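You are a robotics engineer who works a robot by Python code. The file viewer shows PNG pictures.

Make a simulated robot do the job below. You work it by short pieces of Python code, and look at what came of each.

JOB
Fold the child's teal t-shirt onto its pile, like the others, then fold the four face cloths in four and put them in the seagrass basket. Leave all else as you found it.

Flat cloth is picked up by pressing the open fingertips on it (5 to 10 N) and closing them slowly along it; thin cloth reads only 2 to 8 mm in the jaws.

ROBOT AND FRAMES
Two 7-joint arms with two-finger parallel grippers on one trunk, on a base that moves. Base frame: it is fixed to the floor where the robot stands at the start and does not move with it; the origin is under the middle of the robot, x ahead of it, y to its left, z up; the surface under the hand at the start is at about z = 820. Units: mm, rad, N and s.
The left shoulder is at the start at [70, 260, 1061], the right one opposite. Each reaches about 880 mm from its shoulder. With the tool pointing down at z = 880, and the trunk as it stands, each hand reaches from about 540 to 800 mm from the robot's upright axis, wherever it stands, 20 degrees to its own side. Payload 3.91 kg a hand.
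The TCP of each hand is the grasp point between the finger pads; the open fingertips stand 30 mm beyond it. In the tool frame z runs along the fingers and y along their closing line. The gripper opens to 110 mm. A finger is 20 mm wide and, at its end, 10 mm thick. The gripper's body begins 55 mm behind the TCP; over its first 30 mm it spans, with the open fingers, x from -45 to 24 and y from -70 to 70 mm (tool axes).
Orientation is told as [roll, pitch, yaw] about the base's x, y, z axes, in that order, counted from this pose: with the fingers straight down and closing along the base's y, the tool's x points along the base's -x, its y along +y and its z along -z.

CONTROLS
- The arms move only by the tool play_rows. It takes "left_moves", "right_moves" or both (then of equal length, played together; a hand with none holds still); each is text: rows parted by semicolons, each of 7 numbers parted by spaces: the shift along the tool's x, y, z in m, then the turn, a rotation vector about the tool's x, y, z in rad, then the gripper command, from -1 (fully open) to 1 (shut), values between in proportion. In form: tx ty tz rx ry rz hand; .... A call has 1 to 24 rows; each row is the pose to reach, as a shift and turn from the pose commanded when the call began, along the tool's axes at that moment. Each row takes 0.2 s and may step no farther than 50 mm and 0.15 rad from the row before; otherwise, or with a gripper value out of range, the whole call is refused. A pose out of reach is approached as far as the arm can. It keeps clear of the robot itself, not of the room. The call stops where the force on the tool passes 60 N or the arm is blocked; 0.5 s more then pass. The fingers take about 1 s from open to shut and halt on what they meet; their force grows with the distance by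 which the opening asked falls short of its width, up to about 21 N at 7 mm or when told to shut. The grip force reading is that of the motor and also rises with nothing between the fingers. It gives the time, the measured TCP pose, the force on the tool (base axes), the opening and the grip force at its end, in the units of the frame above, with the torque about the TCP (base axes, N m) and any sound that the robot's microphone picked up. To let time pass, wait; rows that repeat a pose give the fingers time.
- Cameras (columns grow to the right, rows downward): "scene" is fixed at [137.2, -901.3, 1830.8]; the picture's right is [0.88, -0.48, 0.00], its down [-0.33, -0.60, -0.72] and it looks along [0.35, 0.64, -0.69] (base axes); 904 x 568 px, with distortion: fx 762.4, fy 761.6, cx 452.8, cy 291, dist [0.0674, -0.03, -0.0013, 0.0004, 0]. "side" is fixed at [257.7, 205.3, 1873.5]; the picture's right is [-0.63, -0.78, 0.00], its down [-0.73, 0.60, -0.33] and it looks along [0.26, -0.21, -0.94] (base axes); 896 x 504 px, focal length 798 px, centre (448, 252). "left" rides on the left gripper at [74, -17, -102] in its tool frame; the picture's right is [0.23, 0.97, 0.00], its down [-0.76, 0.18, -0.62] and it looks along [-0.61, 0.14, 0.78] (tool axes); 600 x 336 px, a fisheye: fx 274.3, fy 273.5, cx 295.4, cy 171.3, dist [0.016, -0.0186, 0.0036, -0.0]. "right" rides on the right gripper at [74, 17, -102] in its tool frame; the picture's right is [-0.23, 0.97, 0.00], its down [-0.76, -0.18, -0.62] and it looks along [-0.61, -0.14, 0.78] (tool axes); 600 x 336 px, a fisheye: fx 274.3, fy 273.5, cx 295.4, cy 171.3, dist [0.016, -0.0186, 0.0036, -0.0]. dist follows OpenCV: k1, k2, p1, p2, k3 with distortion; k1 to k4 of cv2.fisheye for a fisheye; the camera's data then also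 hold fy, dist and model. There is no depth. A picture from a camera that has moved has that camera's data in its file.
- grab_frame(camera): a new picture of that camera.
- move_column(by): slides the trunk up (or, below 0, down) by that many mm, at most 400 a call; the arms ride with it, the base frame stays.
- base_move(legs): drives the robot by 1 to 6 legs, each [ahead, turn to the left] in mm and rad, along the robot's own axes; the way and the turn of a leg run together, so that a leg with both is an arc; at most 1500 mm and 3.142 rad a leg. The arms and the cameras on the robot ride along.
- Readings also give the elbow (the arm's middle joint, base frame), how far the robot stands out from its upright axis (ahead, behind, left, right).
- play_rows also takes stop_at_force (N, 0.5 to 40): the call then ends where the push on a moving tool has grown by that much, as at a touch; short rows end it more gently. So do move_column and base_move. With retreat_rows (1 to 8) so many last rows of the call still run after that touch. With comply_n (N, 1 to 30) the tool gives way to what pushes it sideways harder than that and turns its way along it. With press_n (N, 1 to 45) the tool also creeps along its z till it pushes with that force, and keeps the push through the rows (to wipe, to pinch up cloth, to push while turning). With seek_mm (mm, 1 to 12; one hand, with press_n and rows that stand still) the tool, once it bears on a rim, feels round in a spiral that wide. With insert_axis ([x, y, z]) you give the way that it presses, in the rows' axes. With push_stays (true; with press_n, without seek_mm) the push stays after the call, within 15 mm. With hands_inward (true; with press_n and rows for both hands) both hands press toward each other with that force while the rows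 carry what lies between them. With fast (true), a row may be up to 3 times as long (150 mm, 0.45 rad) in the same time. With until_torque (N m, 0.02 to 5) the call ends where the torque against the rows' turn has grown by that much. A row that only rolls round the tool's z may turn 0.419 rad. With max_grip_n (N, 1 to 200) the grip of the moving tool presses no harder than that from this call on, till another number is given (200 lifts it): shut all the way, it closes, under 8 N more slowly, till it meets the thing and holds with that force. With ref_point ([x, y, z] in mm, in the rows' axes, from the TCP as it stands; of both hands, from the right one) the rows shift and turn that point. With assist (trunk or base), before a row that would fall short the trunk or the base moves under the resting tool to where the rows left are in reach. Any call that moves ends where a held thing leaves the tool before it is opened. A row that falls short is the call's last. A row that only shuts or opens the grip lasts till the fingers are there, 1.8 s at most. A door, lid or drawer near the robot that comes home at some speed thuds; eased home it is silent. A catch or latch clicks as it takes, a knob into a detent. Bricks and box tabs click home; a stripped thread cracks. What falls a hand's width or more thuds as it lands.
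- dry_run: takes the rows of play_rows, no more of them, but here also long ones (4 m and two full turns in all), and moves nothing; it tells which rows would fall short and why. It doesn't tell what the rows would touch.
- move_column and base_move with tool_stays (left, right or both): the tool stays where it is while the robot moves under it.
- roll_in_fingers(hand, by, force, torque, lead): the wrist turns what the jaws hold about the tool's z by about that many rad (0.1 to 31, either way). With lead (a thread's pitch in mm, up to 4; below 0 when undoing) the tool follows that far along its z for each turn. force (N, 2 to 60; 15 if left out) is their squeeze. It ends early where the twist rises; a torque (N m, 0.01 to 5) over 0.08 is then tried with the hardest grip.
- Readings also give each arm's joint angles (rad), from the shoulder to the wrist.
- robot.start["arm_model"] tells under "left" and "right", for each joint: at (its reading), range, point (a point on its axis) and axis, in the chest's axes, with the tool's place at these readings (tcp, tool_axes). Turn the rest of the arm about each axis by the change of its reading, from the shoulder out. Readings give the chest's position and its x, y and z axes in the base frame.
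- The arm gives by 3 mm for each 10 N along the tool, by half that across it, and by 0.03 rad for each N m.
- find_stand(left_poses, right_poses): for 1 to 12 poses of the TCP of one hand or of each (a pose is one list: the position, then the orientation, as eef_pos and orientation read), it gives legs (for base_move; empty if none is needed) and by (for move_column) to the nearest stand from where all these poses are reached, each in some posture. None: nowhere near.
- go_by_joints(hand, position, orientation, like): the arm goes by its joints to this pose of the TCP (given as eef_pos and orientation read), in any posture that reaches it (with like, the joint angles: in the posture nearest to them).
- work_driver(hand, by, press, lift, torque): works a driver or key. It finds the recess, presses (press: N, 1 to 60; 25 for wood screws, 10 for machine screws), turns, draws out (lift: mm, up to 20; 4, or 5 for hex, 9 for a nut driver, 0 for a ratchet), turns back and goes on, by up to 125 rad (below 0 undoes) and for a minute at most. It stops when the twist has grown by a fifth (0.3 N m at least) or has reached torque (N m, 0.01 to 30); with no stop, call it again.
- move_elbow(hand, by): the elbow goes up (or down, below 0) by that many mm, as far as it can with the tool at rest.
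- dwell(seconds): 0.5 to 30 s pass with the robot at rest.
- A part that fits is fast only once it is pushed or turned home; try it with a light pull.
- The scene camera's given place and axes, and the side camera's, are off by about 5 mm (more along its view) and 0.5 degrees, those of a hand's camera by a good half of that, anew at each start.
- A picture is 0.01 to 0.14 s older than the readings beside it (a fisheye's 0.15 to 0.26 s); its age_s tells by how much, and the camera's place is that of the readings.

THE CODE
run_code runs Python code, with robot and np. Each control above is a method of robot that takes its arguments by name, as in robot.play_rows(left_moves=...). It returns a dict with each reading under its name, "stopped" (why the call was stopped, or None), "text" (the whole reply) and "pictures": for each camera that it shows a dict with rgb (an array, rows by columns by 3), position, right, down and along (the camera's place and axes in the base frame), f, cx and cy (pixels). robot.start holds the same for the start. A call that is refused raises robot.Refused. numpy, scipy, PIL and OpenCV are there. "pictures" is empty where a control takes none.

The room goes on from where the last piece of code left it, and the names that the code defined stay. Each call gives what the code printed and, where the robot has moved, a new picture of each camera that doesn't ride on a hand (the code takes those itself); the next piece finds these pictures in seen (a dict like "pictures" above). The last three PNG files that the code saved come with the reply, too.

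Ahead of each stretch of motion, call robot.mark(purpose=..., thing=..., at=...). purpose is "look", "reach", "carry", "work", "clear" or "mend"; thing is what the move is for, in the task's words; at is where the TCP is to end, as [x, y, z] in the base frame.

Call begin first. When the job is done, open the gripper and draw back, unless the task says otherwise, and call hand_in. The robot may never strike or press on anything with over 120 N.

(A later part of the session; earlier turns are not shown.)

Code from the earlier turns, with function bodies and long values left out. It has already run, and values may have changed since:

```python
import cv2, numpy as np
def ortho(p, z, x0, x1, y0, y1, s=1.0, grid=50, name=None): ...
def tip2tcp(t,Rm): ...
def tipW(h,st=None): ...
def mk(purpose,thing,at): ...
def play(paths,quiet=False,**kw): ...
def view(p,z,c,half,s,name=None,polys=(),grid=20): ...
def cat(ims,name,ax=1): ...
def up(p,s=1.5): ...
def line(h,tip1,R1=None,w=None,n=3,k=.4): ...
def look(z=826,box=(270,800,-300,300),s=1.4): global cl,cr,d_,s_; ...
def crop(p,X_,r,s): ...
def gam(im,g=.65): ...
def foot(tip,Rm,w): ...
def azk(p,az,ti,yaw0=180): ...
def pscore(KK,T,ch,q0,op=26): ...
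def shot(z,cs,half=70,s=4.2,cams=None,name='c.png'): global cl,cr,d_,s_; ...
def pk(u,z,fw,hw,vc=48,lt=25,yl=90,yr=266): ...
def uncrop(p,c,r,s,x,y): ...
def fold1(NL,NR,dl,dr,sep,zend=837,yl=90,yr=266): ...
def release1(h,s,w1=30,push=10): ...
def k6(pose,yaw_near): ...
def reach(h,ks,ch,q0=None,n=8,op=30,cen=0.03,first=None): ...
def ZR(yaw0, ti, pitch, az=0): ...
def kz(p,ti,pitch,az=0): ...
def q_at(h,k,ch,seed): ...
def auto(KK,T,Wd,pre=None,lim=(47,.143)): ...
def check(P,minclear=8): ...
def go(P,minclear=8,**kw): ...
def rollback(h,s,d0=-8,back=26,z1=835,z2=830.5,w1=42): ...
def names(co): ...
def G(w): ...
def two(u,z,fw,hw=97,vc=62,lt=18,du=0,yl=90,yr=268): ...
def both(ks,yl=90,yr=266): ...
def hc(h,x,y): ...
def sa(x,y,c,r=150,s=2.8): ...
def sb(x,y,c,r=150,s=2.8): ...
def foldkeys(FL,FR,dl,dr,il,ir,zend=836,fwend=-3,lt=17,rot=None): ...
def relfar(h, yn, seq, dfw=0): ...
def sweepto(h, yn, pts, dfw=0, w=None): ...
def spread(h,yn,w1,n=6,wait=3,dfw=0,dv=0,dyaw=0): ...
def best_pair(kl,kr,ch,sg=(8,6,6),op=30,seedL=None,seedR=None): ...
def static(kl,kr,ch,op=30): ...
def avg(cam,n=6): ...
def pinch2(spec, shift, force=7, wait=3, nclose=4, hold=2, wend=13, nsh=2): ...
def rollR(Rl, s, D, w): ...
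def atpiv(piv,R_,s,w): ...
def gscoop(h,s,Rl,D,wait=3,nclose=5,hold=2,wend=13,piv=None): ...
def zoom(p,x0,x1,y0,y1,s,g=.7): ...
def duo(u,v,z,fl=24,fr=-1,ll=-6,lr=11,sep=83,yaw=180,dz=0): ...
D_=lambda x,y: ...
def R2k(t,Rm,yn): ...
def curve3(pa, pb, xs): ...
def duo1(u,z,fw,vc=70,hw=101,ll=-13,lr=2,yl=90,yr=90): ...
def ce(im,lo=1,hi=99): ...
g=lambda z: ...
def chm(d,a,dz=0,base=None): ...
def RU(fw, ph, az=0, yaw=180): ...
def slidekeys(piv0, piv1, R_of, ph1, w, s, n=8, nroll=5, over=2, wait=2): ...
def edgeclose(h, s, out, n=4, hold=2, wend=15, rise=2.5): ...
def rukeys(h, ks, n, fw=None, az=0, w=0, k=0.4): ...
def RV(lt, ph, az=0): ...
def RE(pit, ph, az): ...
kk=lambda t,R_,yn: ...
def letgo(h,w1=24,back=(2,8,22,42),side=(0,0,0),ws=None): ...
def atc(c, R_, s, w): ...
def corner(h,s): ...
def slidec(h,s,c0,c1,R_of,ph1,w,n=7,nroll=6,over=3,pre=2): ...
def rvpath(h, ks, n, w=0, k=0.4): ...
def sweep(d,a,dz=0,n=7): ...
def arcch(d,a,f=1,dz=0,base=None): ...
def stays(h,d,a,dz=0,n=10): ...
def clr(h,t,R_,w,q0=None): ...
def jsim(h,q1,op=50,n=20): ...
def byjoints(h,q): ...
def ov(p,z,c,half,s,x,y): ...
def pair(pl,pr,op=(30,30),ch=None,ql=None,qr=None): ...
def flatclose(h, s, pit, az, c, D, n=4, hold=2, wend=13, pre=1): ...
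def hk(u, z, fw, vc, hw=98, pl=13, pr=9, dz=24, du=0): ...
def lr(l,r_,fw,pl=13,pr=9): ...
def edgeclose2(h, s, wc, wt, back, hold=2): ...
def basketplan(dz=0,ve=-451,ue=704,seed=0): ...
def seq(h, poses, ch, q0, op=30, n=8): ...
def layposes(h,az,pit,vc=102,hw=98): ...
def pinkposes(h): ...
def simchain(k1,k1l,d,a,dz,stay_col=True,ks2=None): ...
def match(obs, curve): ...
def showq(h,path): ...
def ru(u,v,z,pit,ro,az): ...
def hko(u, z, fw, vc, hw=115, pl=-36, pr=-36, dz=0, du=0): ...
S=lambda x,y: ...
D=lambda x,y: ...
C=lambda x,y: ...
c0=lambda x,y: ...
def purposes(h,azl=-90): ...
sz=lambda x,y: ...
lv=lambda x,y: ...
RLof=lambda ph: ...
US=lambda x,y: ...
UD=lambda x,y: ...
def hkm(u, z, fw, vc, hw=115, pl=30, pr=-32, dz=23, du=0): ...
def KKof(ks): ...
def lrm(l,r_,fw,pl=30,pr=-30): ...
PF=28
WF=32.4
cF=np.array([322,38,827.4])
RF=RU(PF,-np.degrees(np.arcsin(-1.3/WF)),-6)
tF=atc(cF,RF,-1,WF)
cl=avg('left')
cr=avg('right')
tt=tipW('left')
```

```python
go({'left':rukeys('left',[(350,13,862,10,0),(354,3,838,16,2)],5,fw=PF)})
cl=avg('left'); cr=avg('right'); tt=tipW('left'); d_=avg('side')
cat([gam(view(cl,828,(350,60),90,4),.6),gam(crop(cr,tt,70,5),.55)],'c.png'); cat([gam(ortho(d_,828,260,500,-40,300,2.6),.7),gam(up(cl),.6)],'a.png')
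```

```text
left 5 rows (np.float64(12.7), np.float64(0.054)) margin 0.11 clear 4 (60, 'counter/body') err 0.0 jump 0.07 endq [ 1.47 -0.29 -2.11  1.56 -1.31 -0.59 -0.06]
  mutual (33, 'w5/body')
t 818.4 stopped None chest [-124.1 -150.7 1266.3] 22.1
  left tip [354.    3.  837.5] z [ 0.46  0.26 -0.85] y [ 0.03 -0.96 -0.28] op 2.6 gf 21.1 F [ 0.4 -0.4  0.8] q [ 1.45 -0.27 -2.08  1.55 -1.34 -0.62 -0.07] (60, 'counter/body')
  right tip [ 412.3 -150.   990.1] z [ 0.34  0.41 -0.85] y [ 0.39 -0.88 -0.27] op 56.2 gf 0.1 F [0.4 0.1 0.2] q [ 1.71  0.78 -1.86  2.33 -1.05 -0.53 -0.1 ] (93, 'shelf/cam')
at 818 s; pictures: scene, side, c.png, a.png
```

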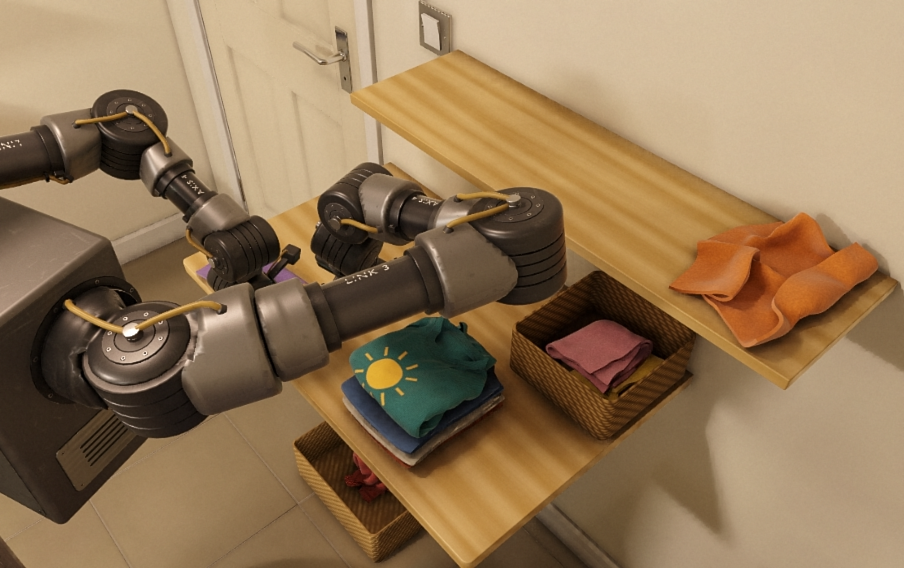

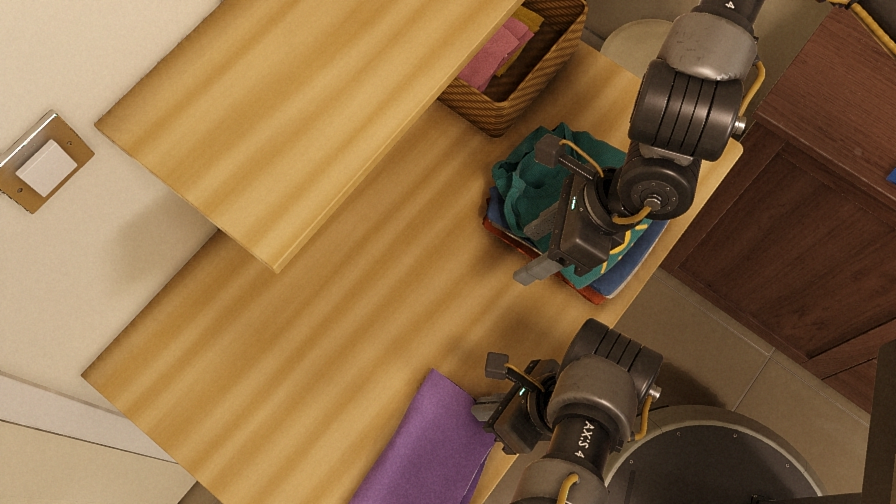

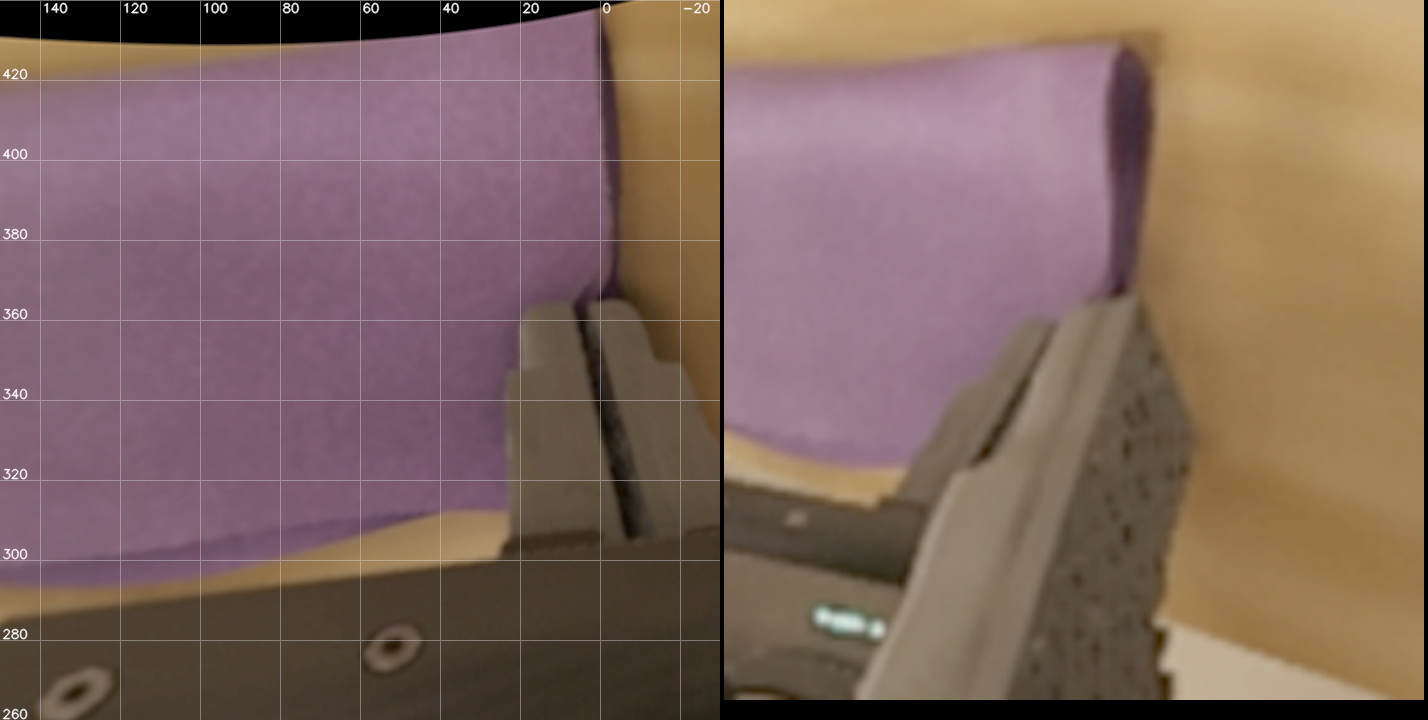

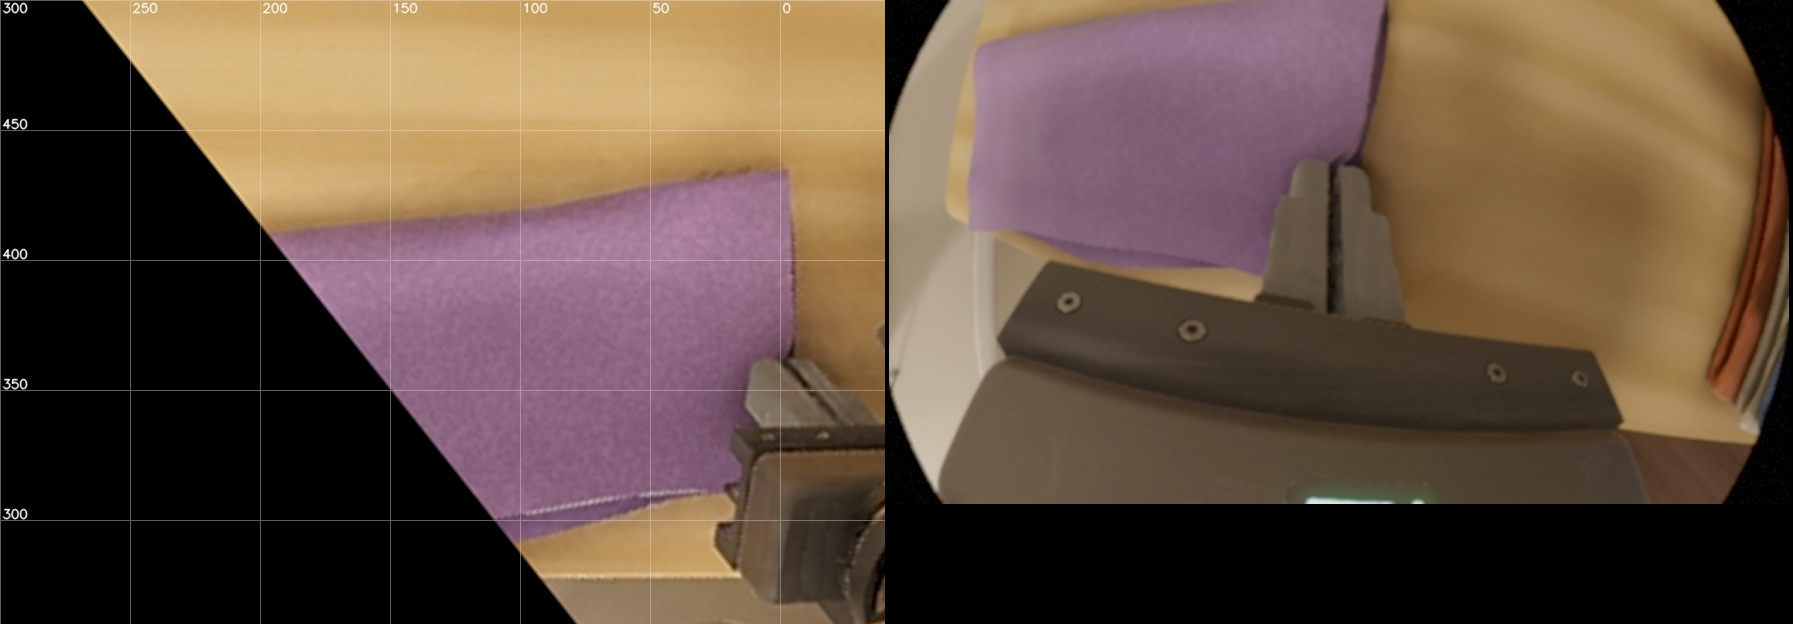

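```python
pre={'left':letgo('left',w1=18,back=(2,8,20,34),side=(4,2,8),ws=[12,18,18,20])}
kl=R2k(pre['left'][-1][0],pre['left'][-1][1],180)
R2=RU(20,0,0); tpre=atc([350,219,828],R2,1,46)+[-2,0,36]
P=auto({'left':[kl,[350,100,892,180,24,6],list(R2k(tpre,R2,180))]},[3,5],[20,34,46],pre=pre)
mk('reach','purple face cloth, left end',tip2tcp(tpre,R2))
go(P)
look(828,(260,500,-40,300),2.6)
cat([gam(view(cl,828,(360,190),90,5,polys=foot(atc([350,219,828],R2,1,46),R2,46)),.7)],'c.png')
```

```text
left 12 rows (np.float64(39.7), np.float64(0.079)) margin 0.08 clear 0 (62, 'counter/body') err 0.0 jump 0.16 endq [ 1.59  0.48 -2.07  1.68 -0.83 -0.28 -0.8 ]
  mutual (33, 'w5/body')
t 821.4 stopped None chest [-124.1 -150.5 1266.6] 22.1
  left tip [356.5 242.1 867.6] z [ 0.34  0.   -0.94] y [ 0. -1. -0.] op 45.8 gf 0.1 F [0.2 0.1 0.5] q [ 1.61  0.47 -2.1   1.69 -0.82 -0.28 -0.78] (103, 'counter/finger')
  right tip [ 412.2 -149.8  990.1] z [ 0.34  0.41 -0.85] y [ 0.39 -0.88 -0.27] op 56.2 gf 0.0 F [ 0.4 -0.1  0.1] q [ 1.71  0.78 -1.86  2.33 -1.05 -0.53 -0.1 ] (93, 'shelf/cam')
at 821 s; pictures: scene, side, a.png, b.png, c.png
```

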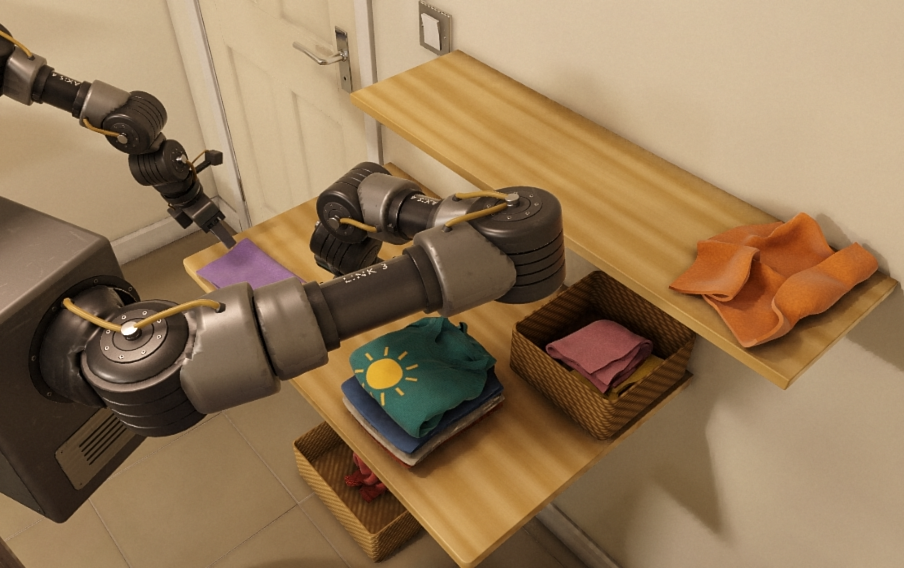

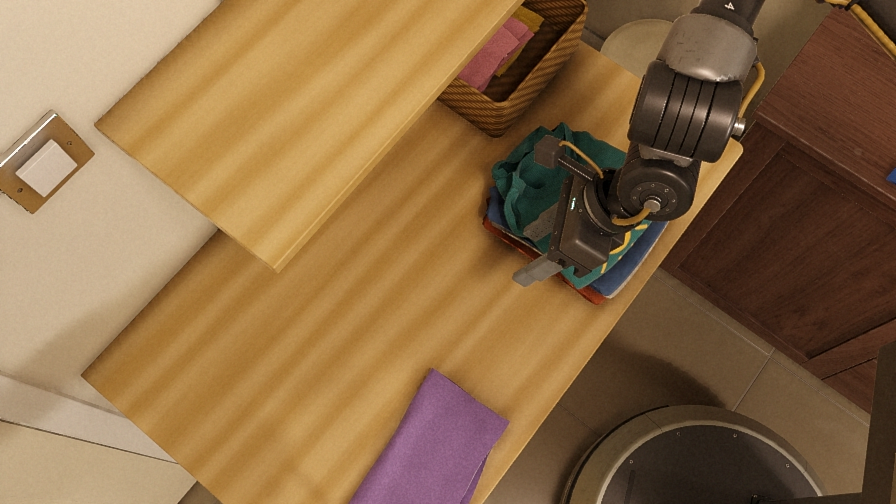

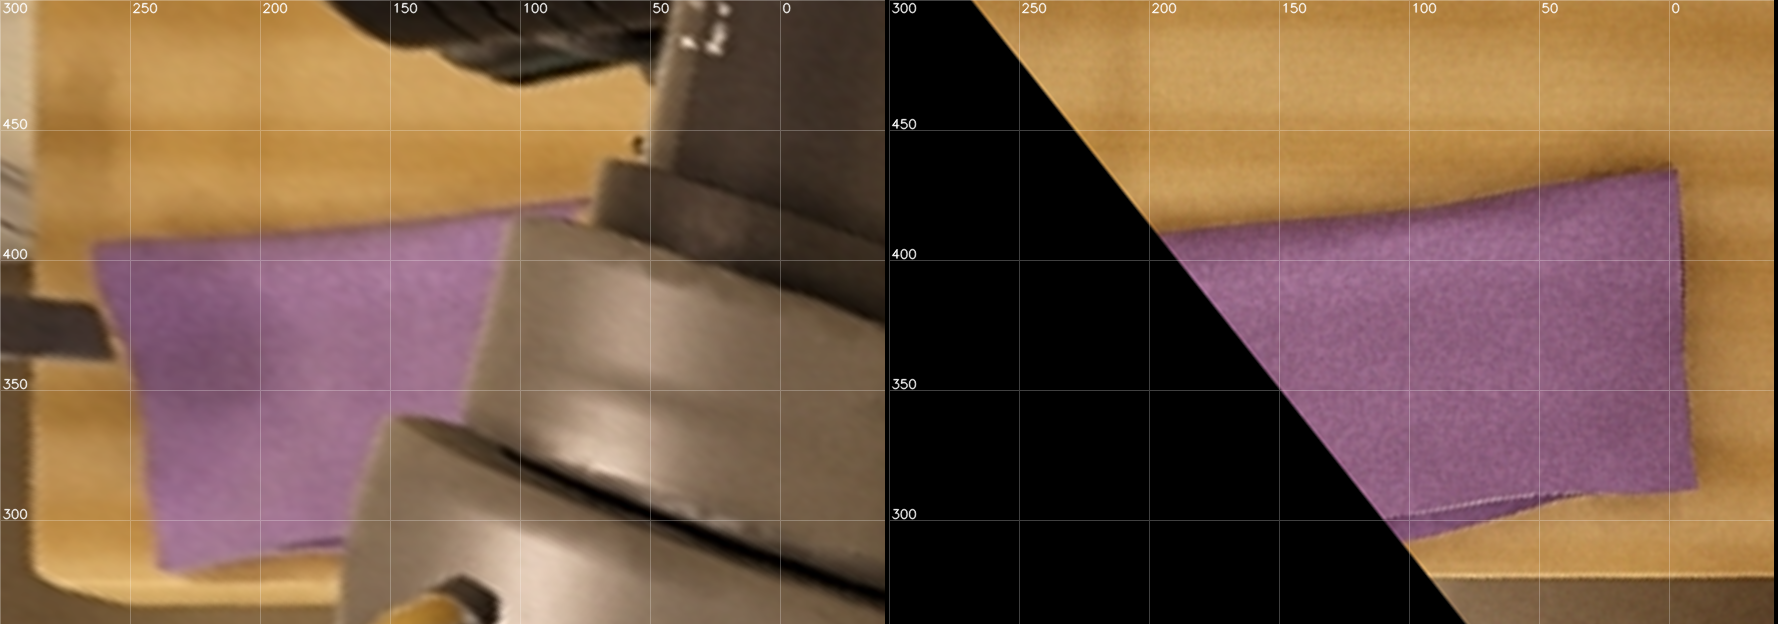

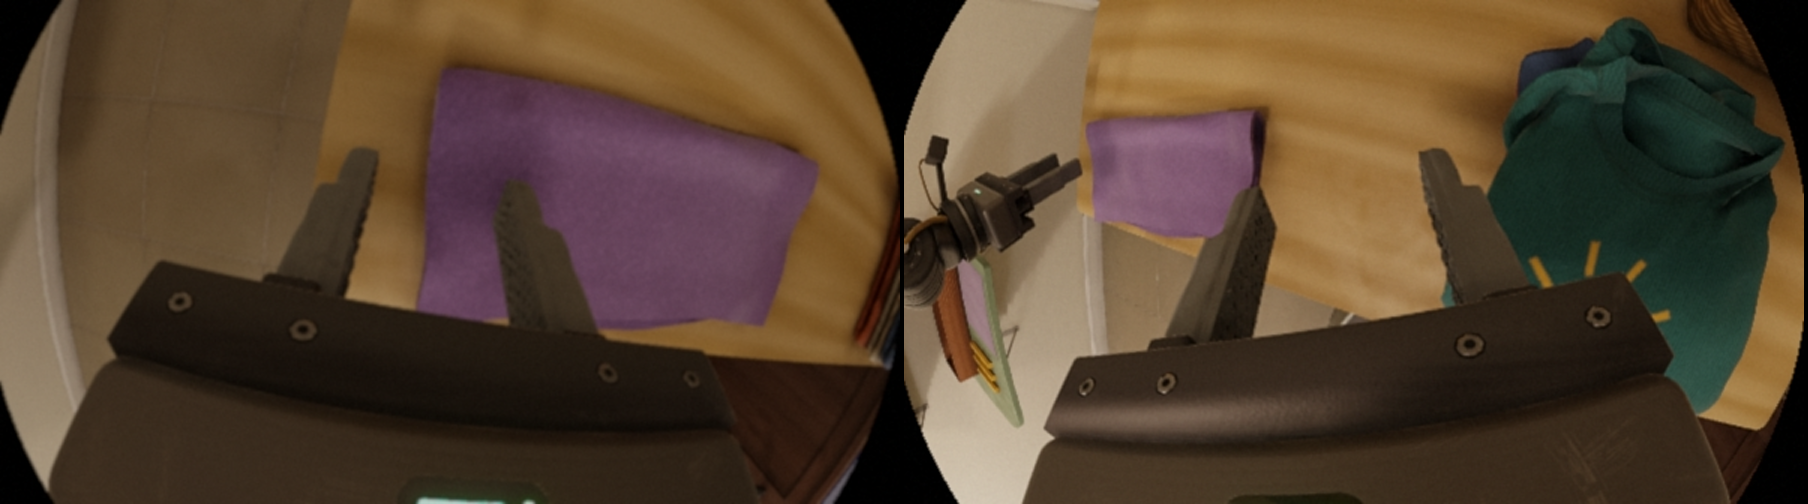

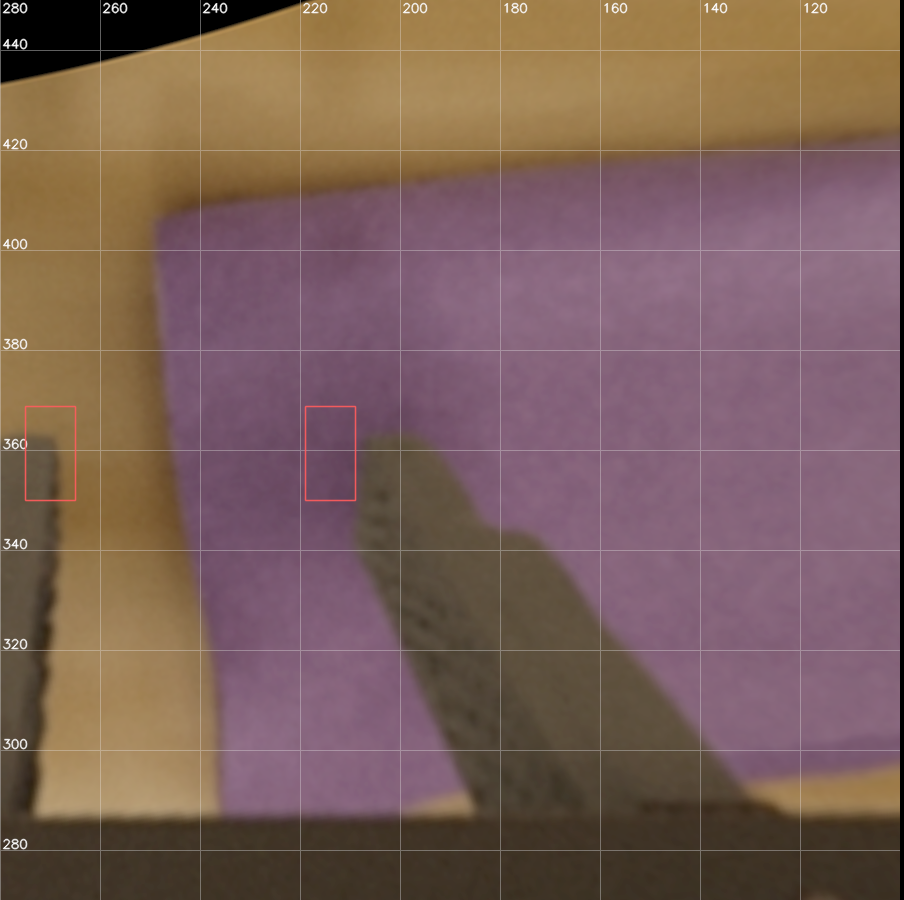

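```python
FW2=20
mk('work','purple face cloth, second fold',(365,300,850))
go({'left':line('left',atc([346,211,831],R2,1,46),R2,46,n=3)})
p=slidec('left',+1,[346,211,828],[368,290,826.5],lambda ph:RU(FW2,ph,0),-39,46,n=6,nroll=5,over=2,pre=1)
go({'left':p},press_n=3)
print(corner('left',1),corner('left',-1))
look(828,(260,500,20,360),2.6)
```

```text
left 3 rows (np.float64(13.4), np.float64(0.002)) margin 0.46 clear 2 (70, 'counter/finger') err 0.0 jump 0.03 endq [ 1.53  0.45 -2.1   1.64 -0.77 -0.32 -0.82]
  mutual (309, 'w6/body')
t 822.4 stopped None chest [-124.1 -150.5 1266.6] 22.1
  left tip [355.9 233.9 834.2] z [ 0.35 -0.   -0.94] y [-0. -1.  0.] op 45.8 gf 0.0 F [ 0.3 -0.3 -0.1] q [ 1.53  0.45 -2.1   1.65 -0.76 -0.32 -0.83] (70, 'counter/finger')
  right tip [ 412.3 -149.9  990.1] z [ 0.34  0.41 -0.85] y [ 0.39 -0.88 -0.27] op 56.2 gf 0.0 F [0.3 0.1 0. ] q [ 1.71  0.78 -1.86  2.33 -1.05 -0.53 -0.1 ] (93, 'shelf/cam')
  left 11 rows (np.float64(18.8), np.float64(0.136)) margin 0.46 clear 10 (63, 'counter/finger') err 0.0 jump 0.19 endq [ 1.3   0.58 -1.96  0.96 -0.47  0.69 -1.16]
  mutual (310, 'w6/body')
t 825.2 stopped None chest [-123.9 -150.8 1266.6] 22.1
  left tip [376.2 310.7 816.4] z [ 0.34 -0.59 -0.73] y [ 0.   -0.78  0.63] op 45.8 gf 0.1 F [1.  1.7 1. ] q [ 1.3   0.58 -1.97  0.97 -0.48  0.7  -1.16] (65, 'counter/finger')
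  right tip [ 412.5 -150.   990. ] z [ 0.34  0.41 -0.85] y [ 0.39 -0.88 -0.27] op 56.2 gf 0.1 F [0.7 0.2 0. ] q [ 1.71  0.78 -1.86  2.33 -1.05 -0.53 -0.1 ] (93, 'shelf/cam')
[366.78 290.78 828.2 ] [366.71 326.4  799.42]
at 825 s; pictures: scene, side, a.png, b.png
```

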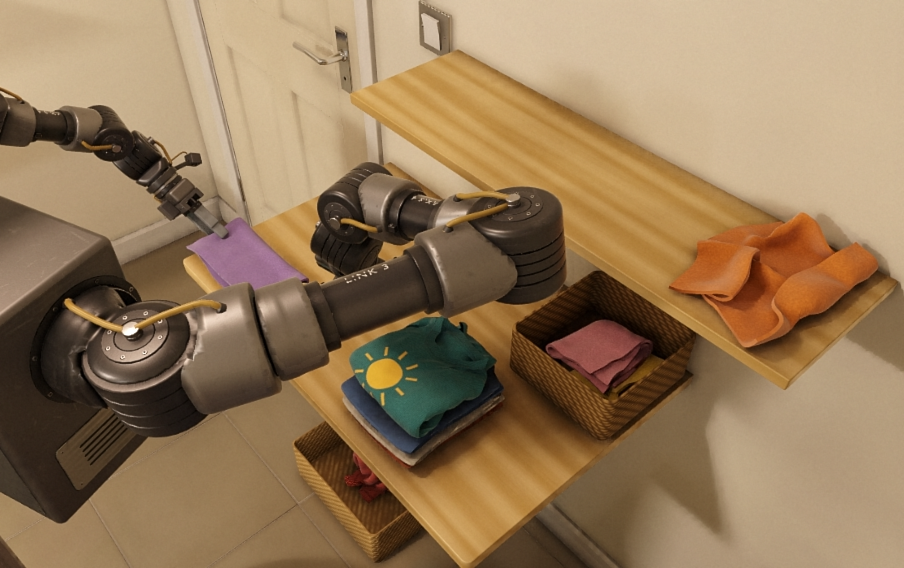

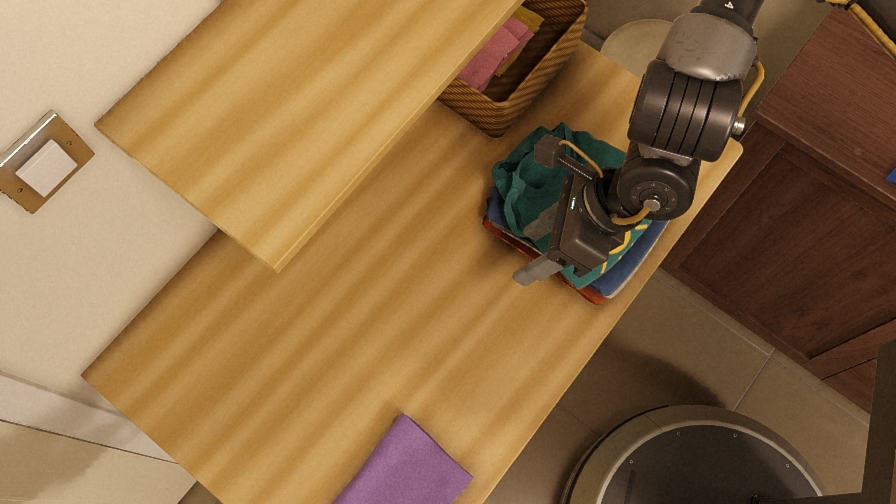

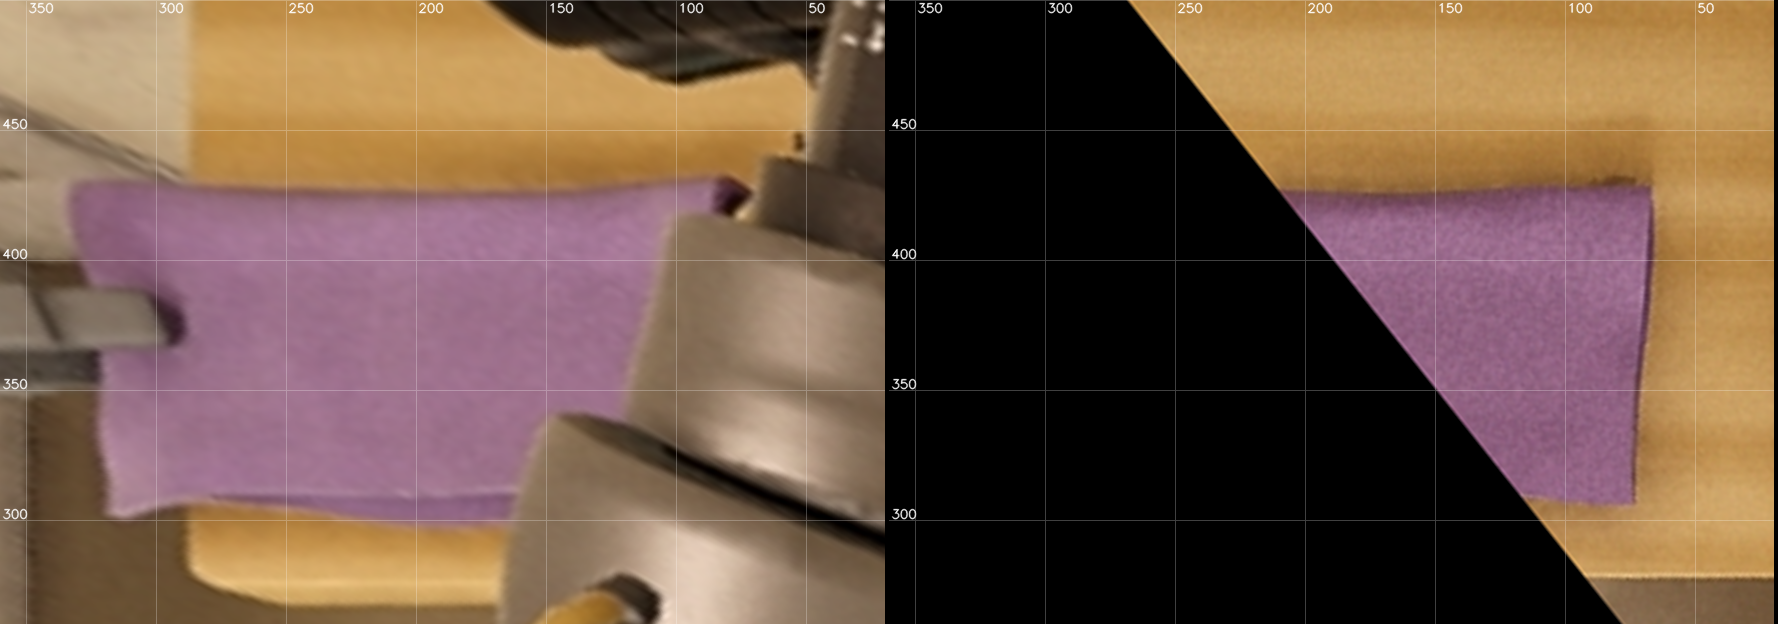

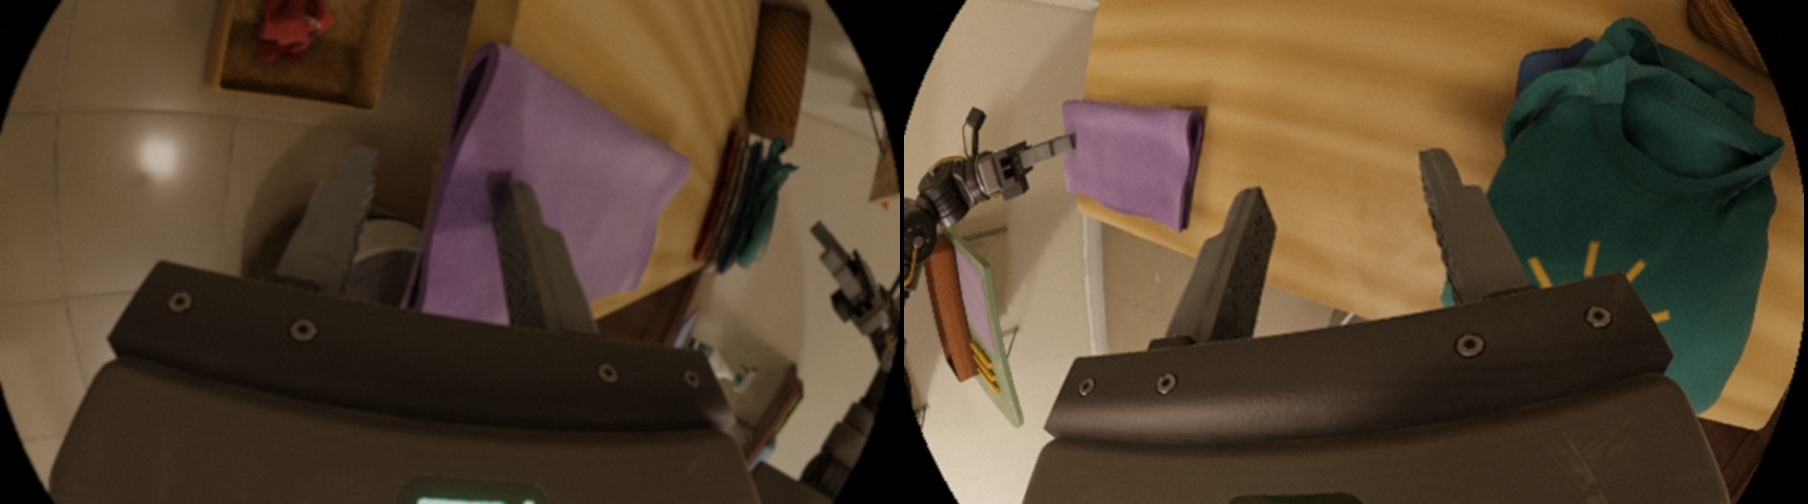

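```python
play({'left':edgeclose2('left',+1,28,6,7.5)})
cl=avg('left'); s_=avg('scene'); d_=avg('side'); tt=tipW('left')
cat([gam(crop(s_,tt,45,7)),gam(crop(cl,tt,110,3)),gam(ortho(d_,828,280,460,40,200,3.5))],'a.png')
```

```text
t 826.6 stopped None chest [-124.  -150.4 1266.5] 22.1
  left tip [374.  299.9 833.9] z [ 0.34 -0.59 -0.73] y [ 0.   -0.78  0.63] op 6.6 gf 9.0 F [0.9 1.3 1.1] q [ 1.34  0.62 -1.95  1.08 -0.5   0.63 -1.13] (70, 'counter/finger')
  right tip [ 412.3 -149.9  990. ] z [ 0.34  0.41 -0.85] y [ 0.39 -0.88 -0.27] op 56.2 gf 0.0 F [0.5 0.1 0. ] q [ 1.71  0.78 -1.86  2.33 -1.05 -0.53 -0.1 ] (93, 'shelf/cam')
at 827 s; pictures: scene, side, a.png
```

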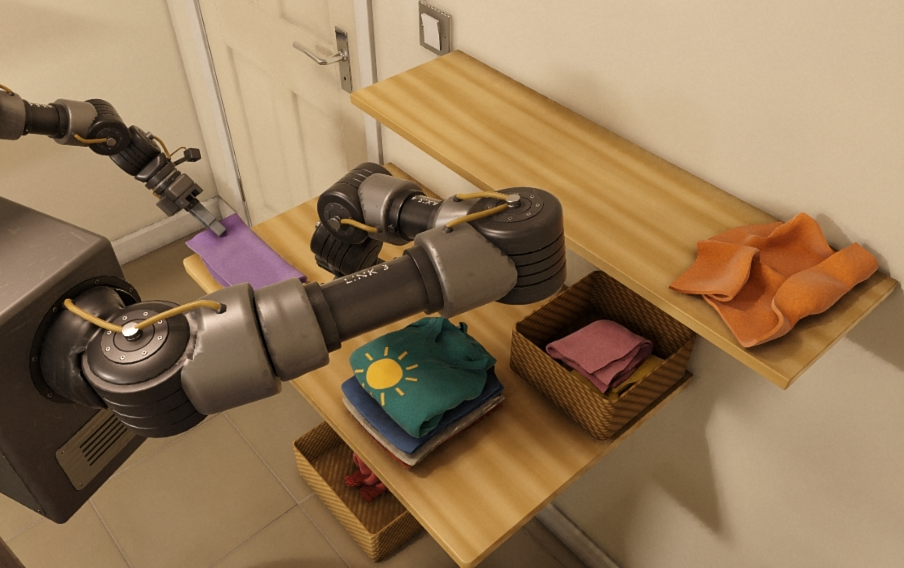

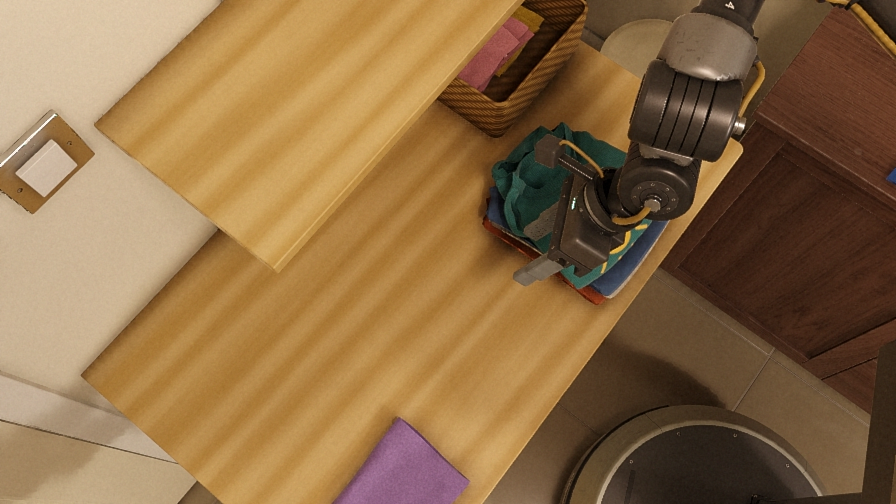

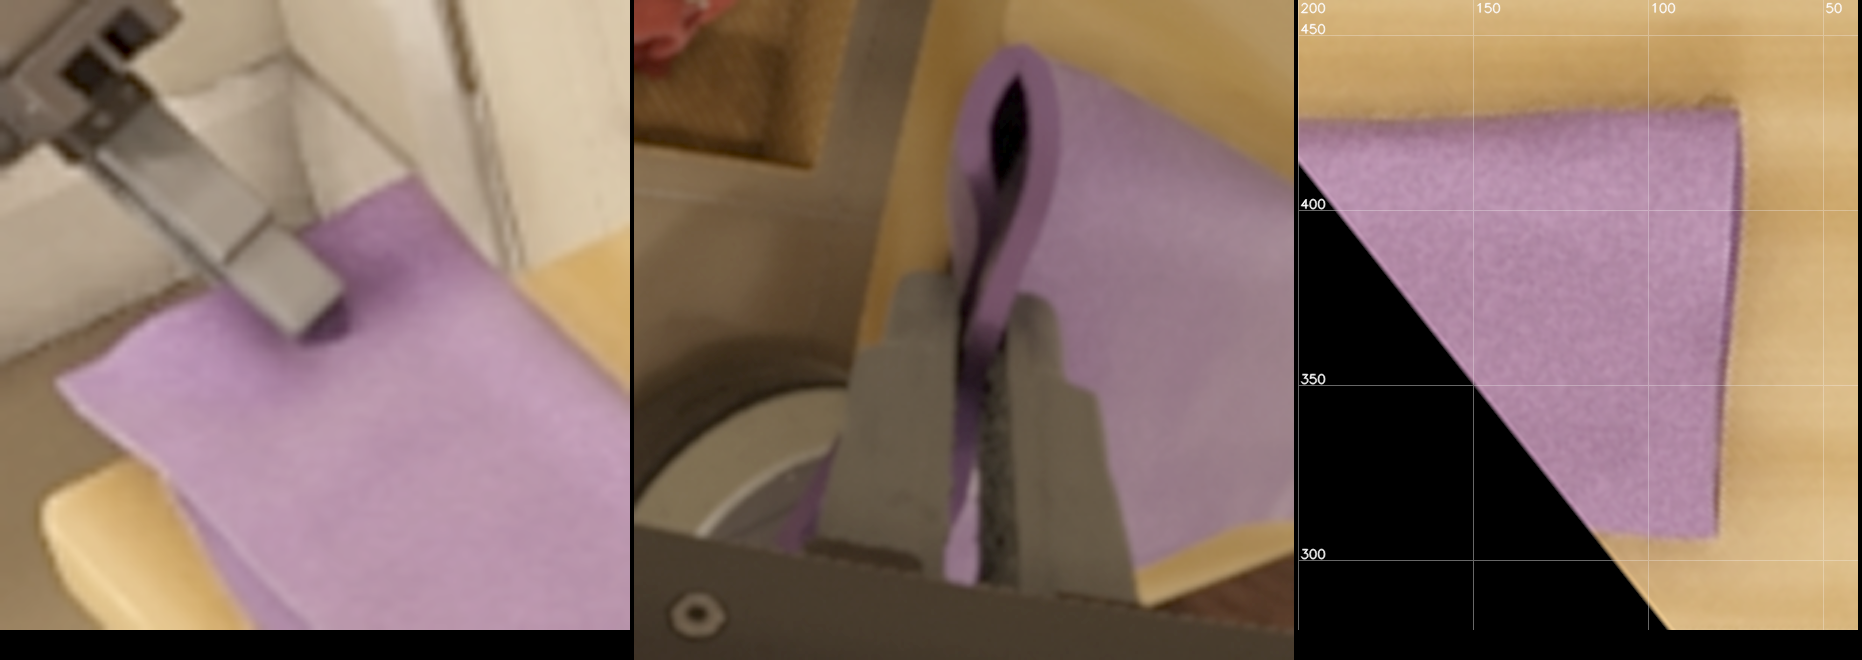

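```python
u0=374
p=rukeys('left',[(u0,289,866,-34),(u0,258,908,-19),(u0,210,926,-2),(u0,163,913,13),(u0-1,127,882,25),(u0-1,103,848,30)],16)
go({'left':p})
look(830,(260,480,20,300),3)
```

```text
left 16 rows (np.float64(21.1), np.float64(0.096)) margin 0.13 clear 15 (60, 'counter/body') err 0.0 jump 0.11 endq [ 1.55 -0.27 -2.25  1.43 -1.33 -0.4  -0.25]
  mutual (58, 'w5/body')
t 830.3 stopped None chest [-123.9 -151.  1265.9] 22.1
  left tip [373.3 102.2 848.5] z [ 0.34  0.47 -0.81] y [ 0.   -0.87 -0.5 ] op 6.2 gf 9.2 F [-0.2 -0.2 -0.4] q [ 1.53 -0.26 -2.21  1.42 -1.36 -0.42 -0.26] (61, 'counter/body')
  right tip [ 412.4 -150.2  990. ] z [ 0.34  0.41 -0.85] y [ 0.39 -0.88 -0.27] op 56.2 gf 0.0 F [ 0.2  0.2 -0.1] q [ 1.73  0.78 -1.87  2.33 -1.03 -0.53 -0.1 ] (92, 'shelf/cam')
at 830 s; pictures: scene, side, a.png, b.png
```

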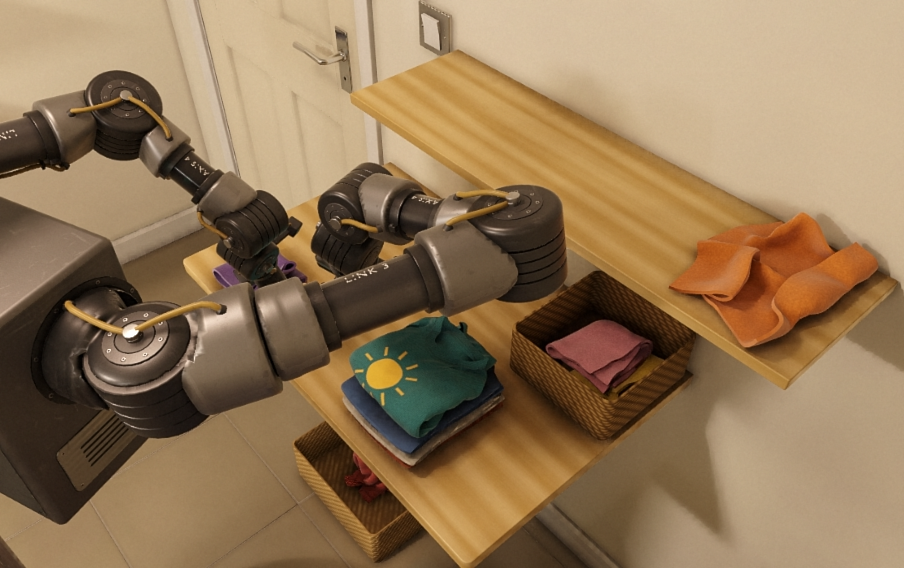

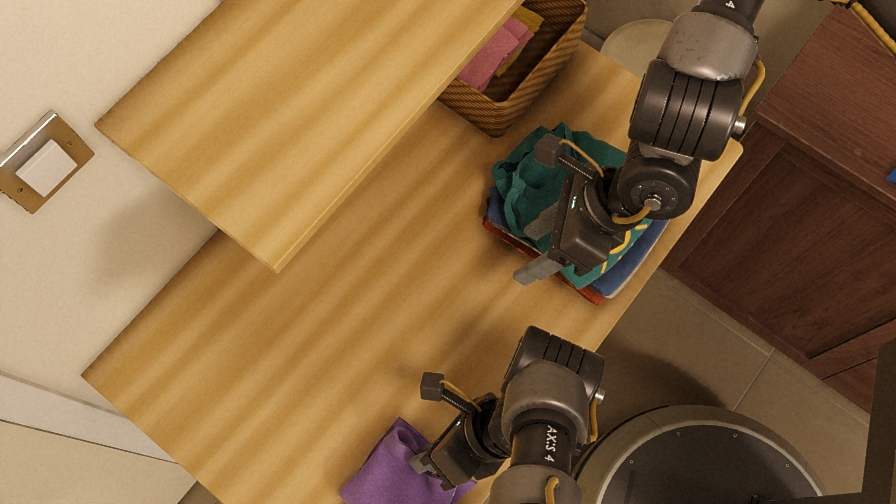

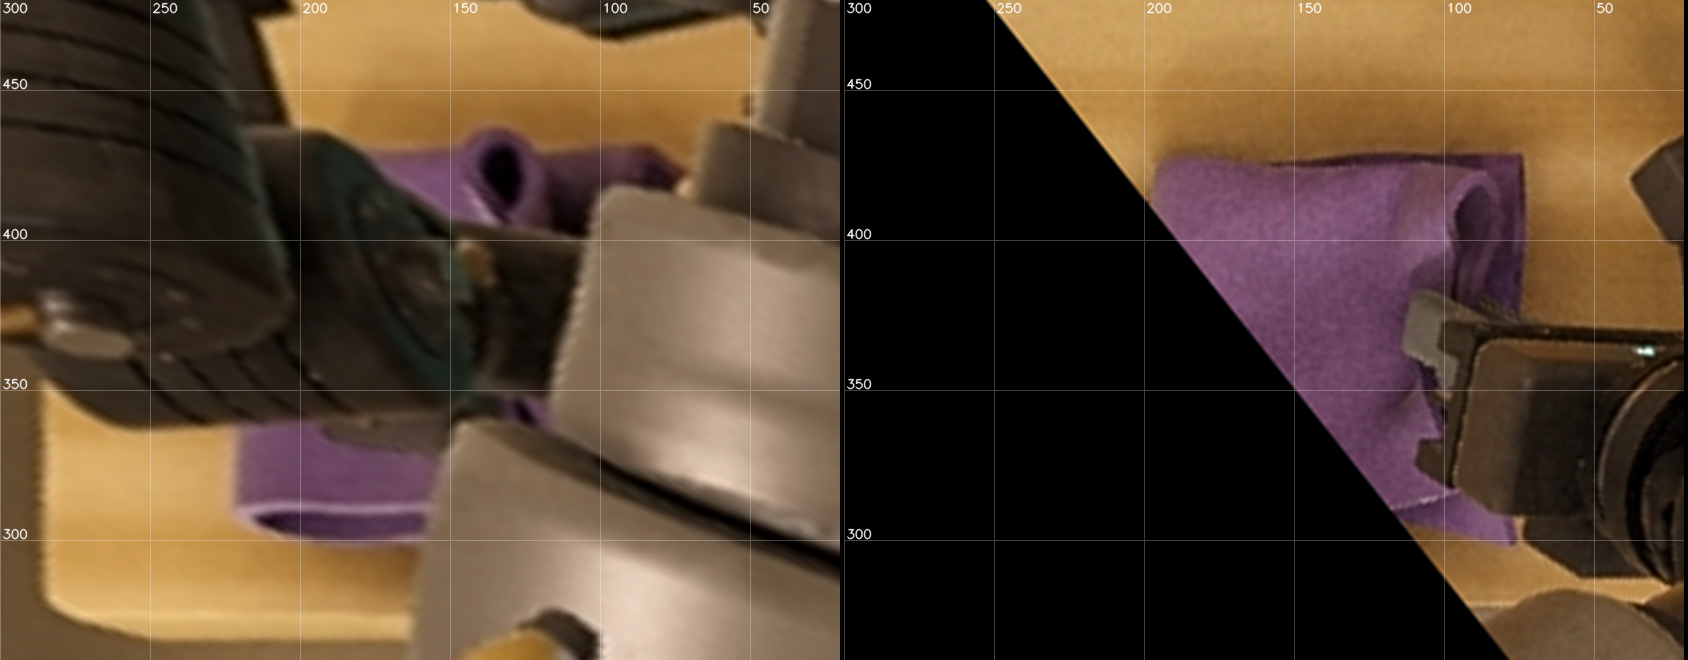

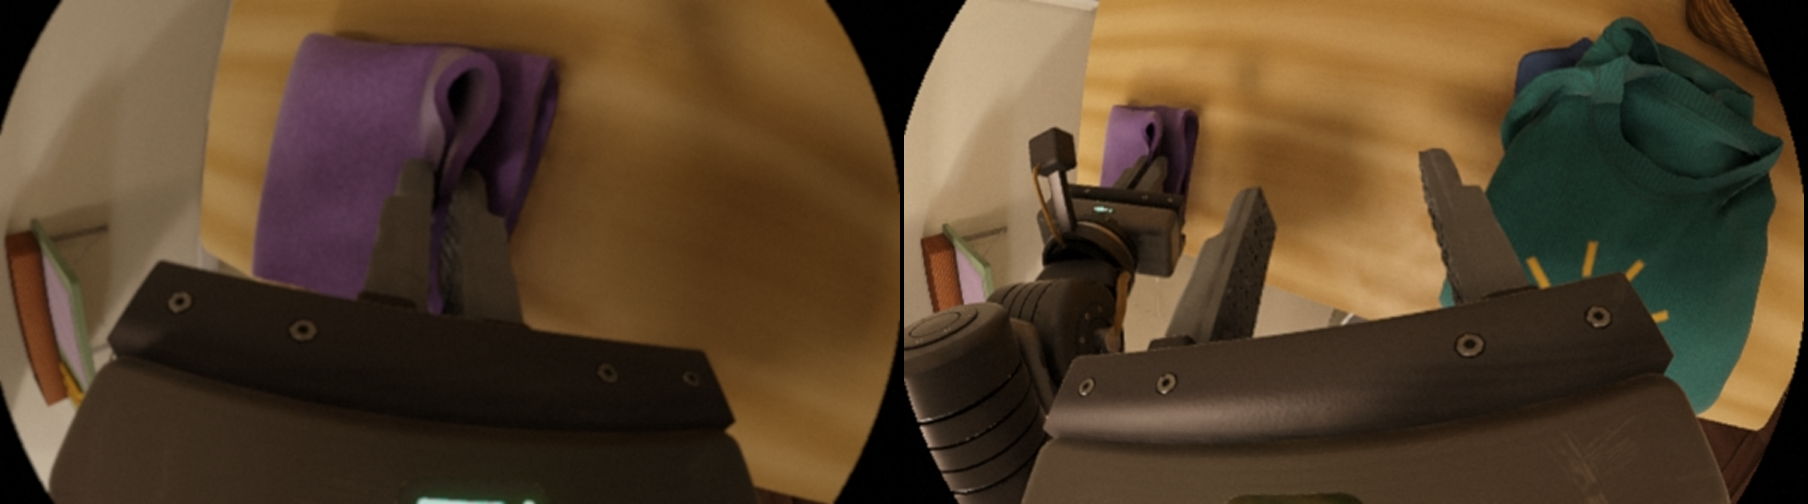

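```python
pre={'left':letgo('left',side=(5,-12,-4))}
kl=R2k(pre['left'][-1][0],pre['left'][-1][1],180); print(kl.round())
KK={'left':[kl,[368,100,960,182,24,22],[385,190,1075,190,32,16],[400,262,1170,200,40,14]]}
P=auto(KK,[3,4,4],[24,30,36,40],pre=pre)
mk('clear','purple face cloth, folded in four',(385,255,1190))
go(P)
look(838,(260,480,20,300),3)
```

```text
[364.  71. 879. 175.  23.  30.]
  left 15 rows (np.float64(39.2), np.float64(0.076)) margin 0.06 clear 0 (62, 'counter/body') err 0.0 jump 0.11 endq [ 2.17  0.5  -2.    1.92 -1.08 -0.25 -0.21]
  mutual (35, 'w5/body')
t 833.8 stopped None chest [-124.2 -150.6 1266.7] 22.1
  left tip [ 399.7  262.2 1170.7] z [ 0.63  0.19 -0.75] y [ 0.33 -0.94  0.04] op 40.0 gf 0.0 F [ 0.3 -0.1  0. ] q [ 2.16  0.5  -1.98  1.92 -1.1  -0.25 -0.21] (232, 'shelf/body')
  right tip [ 412.1 -149.9  990.1] z [ 0.34  0.41 -0.85] y [ 0.39 -0.88 -0.27] op 56.2 gf 0.1 F [ 0.6 -0.   0. ] q [ 1.72  0.78 -1.87  2.33 -1.03 -0.53 -0.1 ] (93, 'shelf/cam')
at 834 s; pictures: scene, side, a.png, b.png
```

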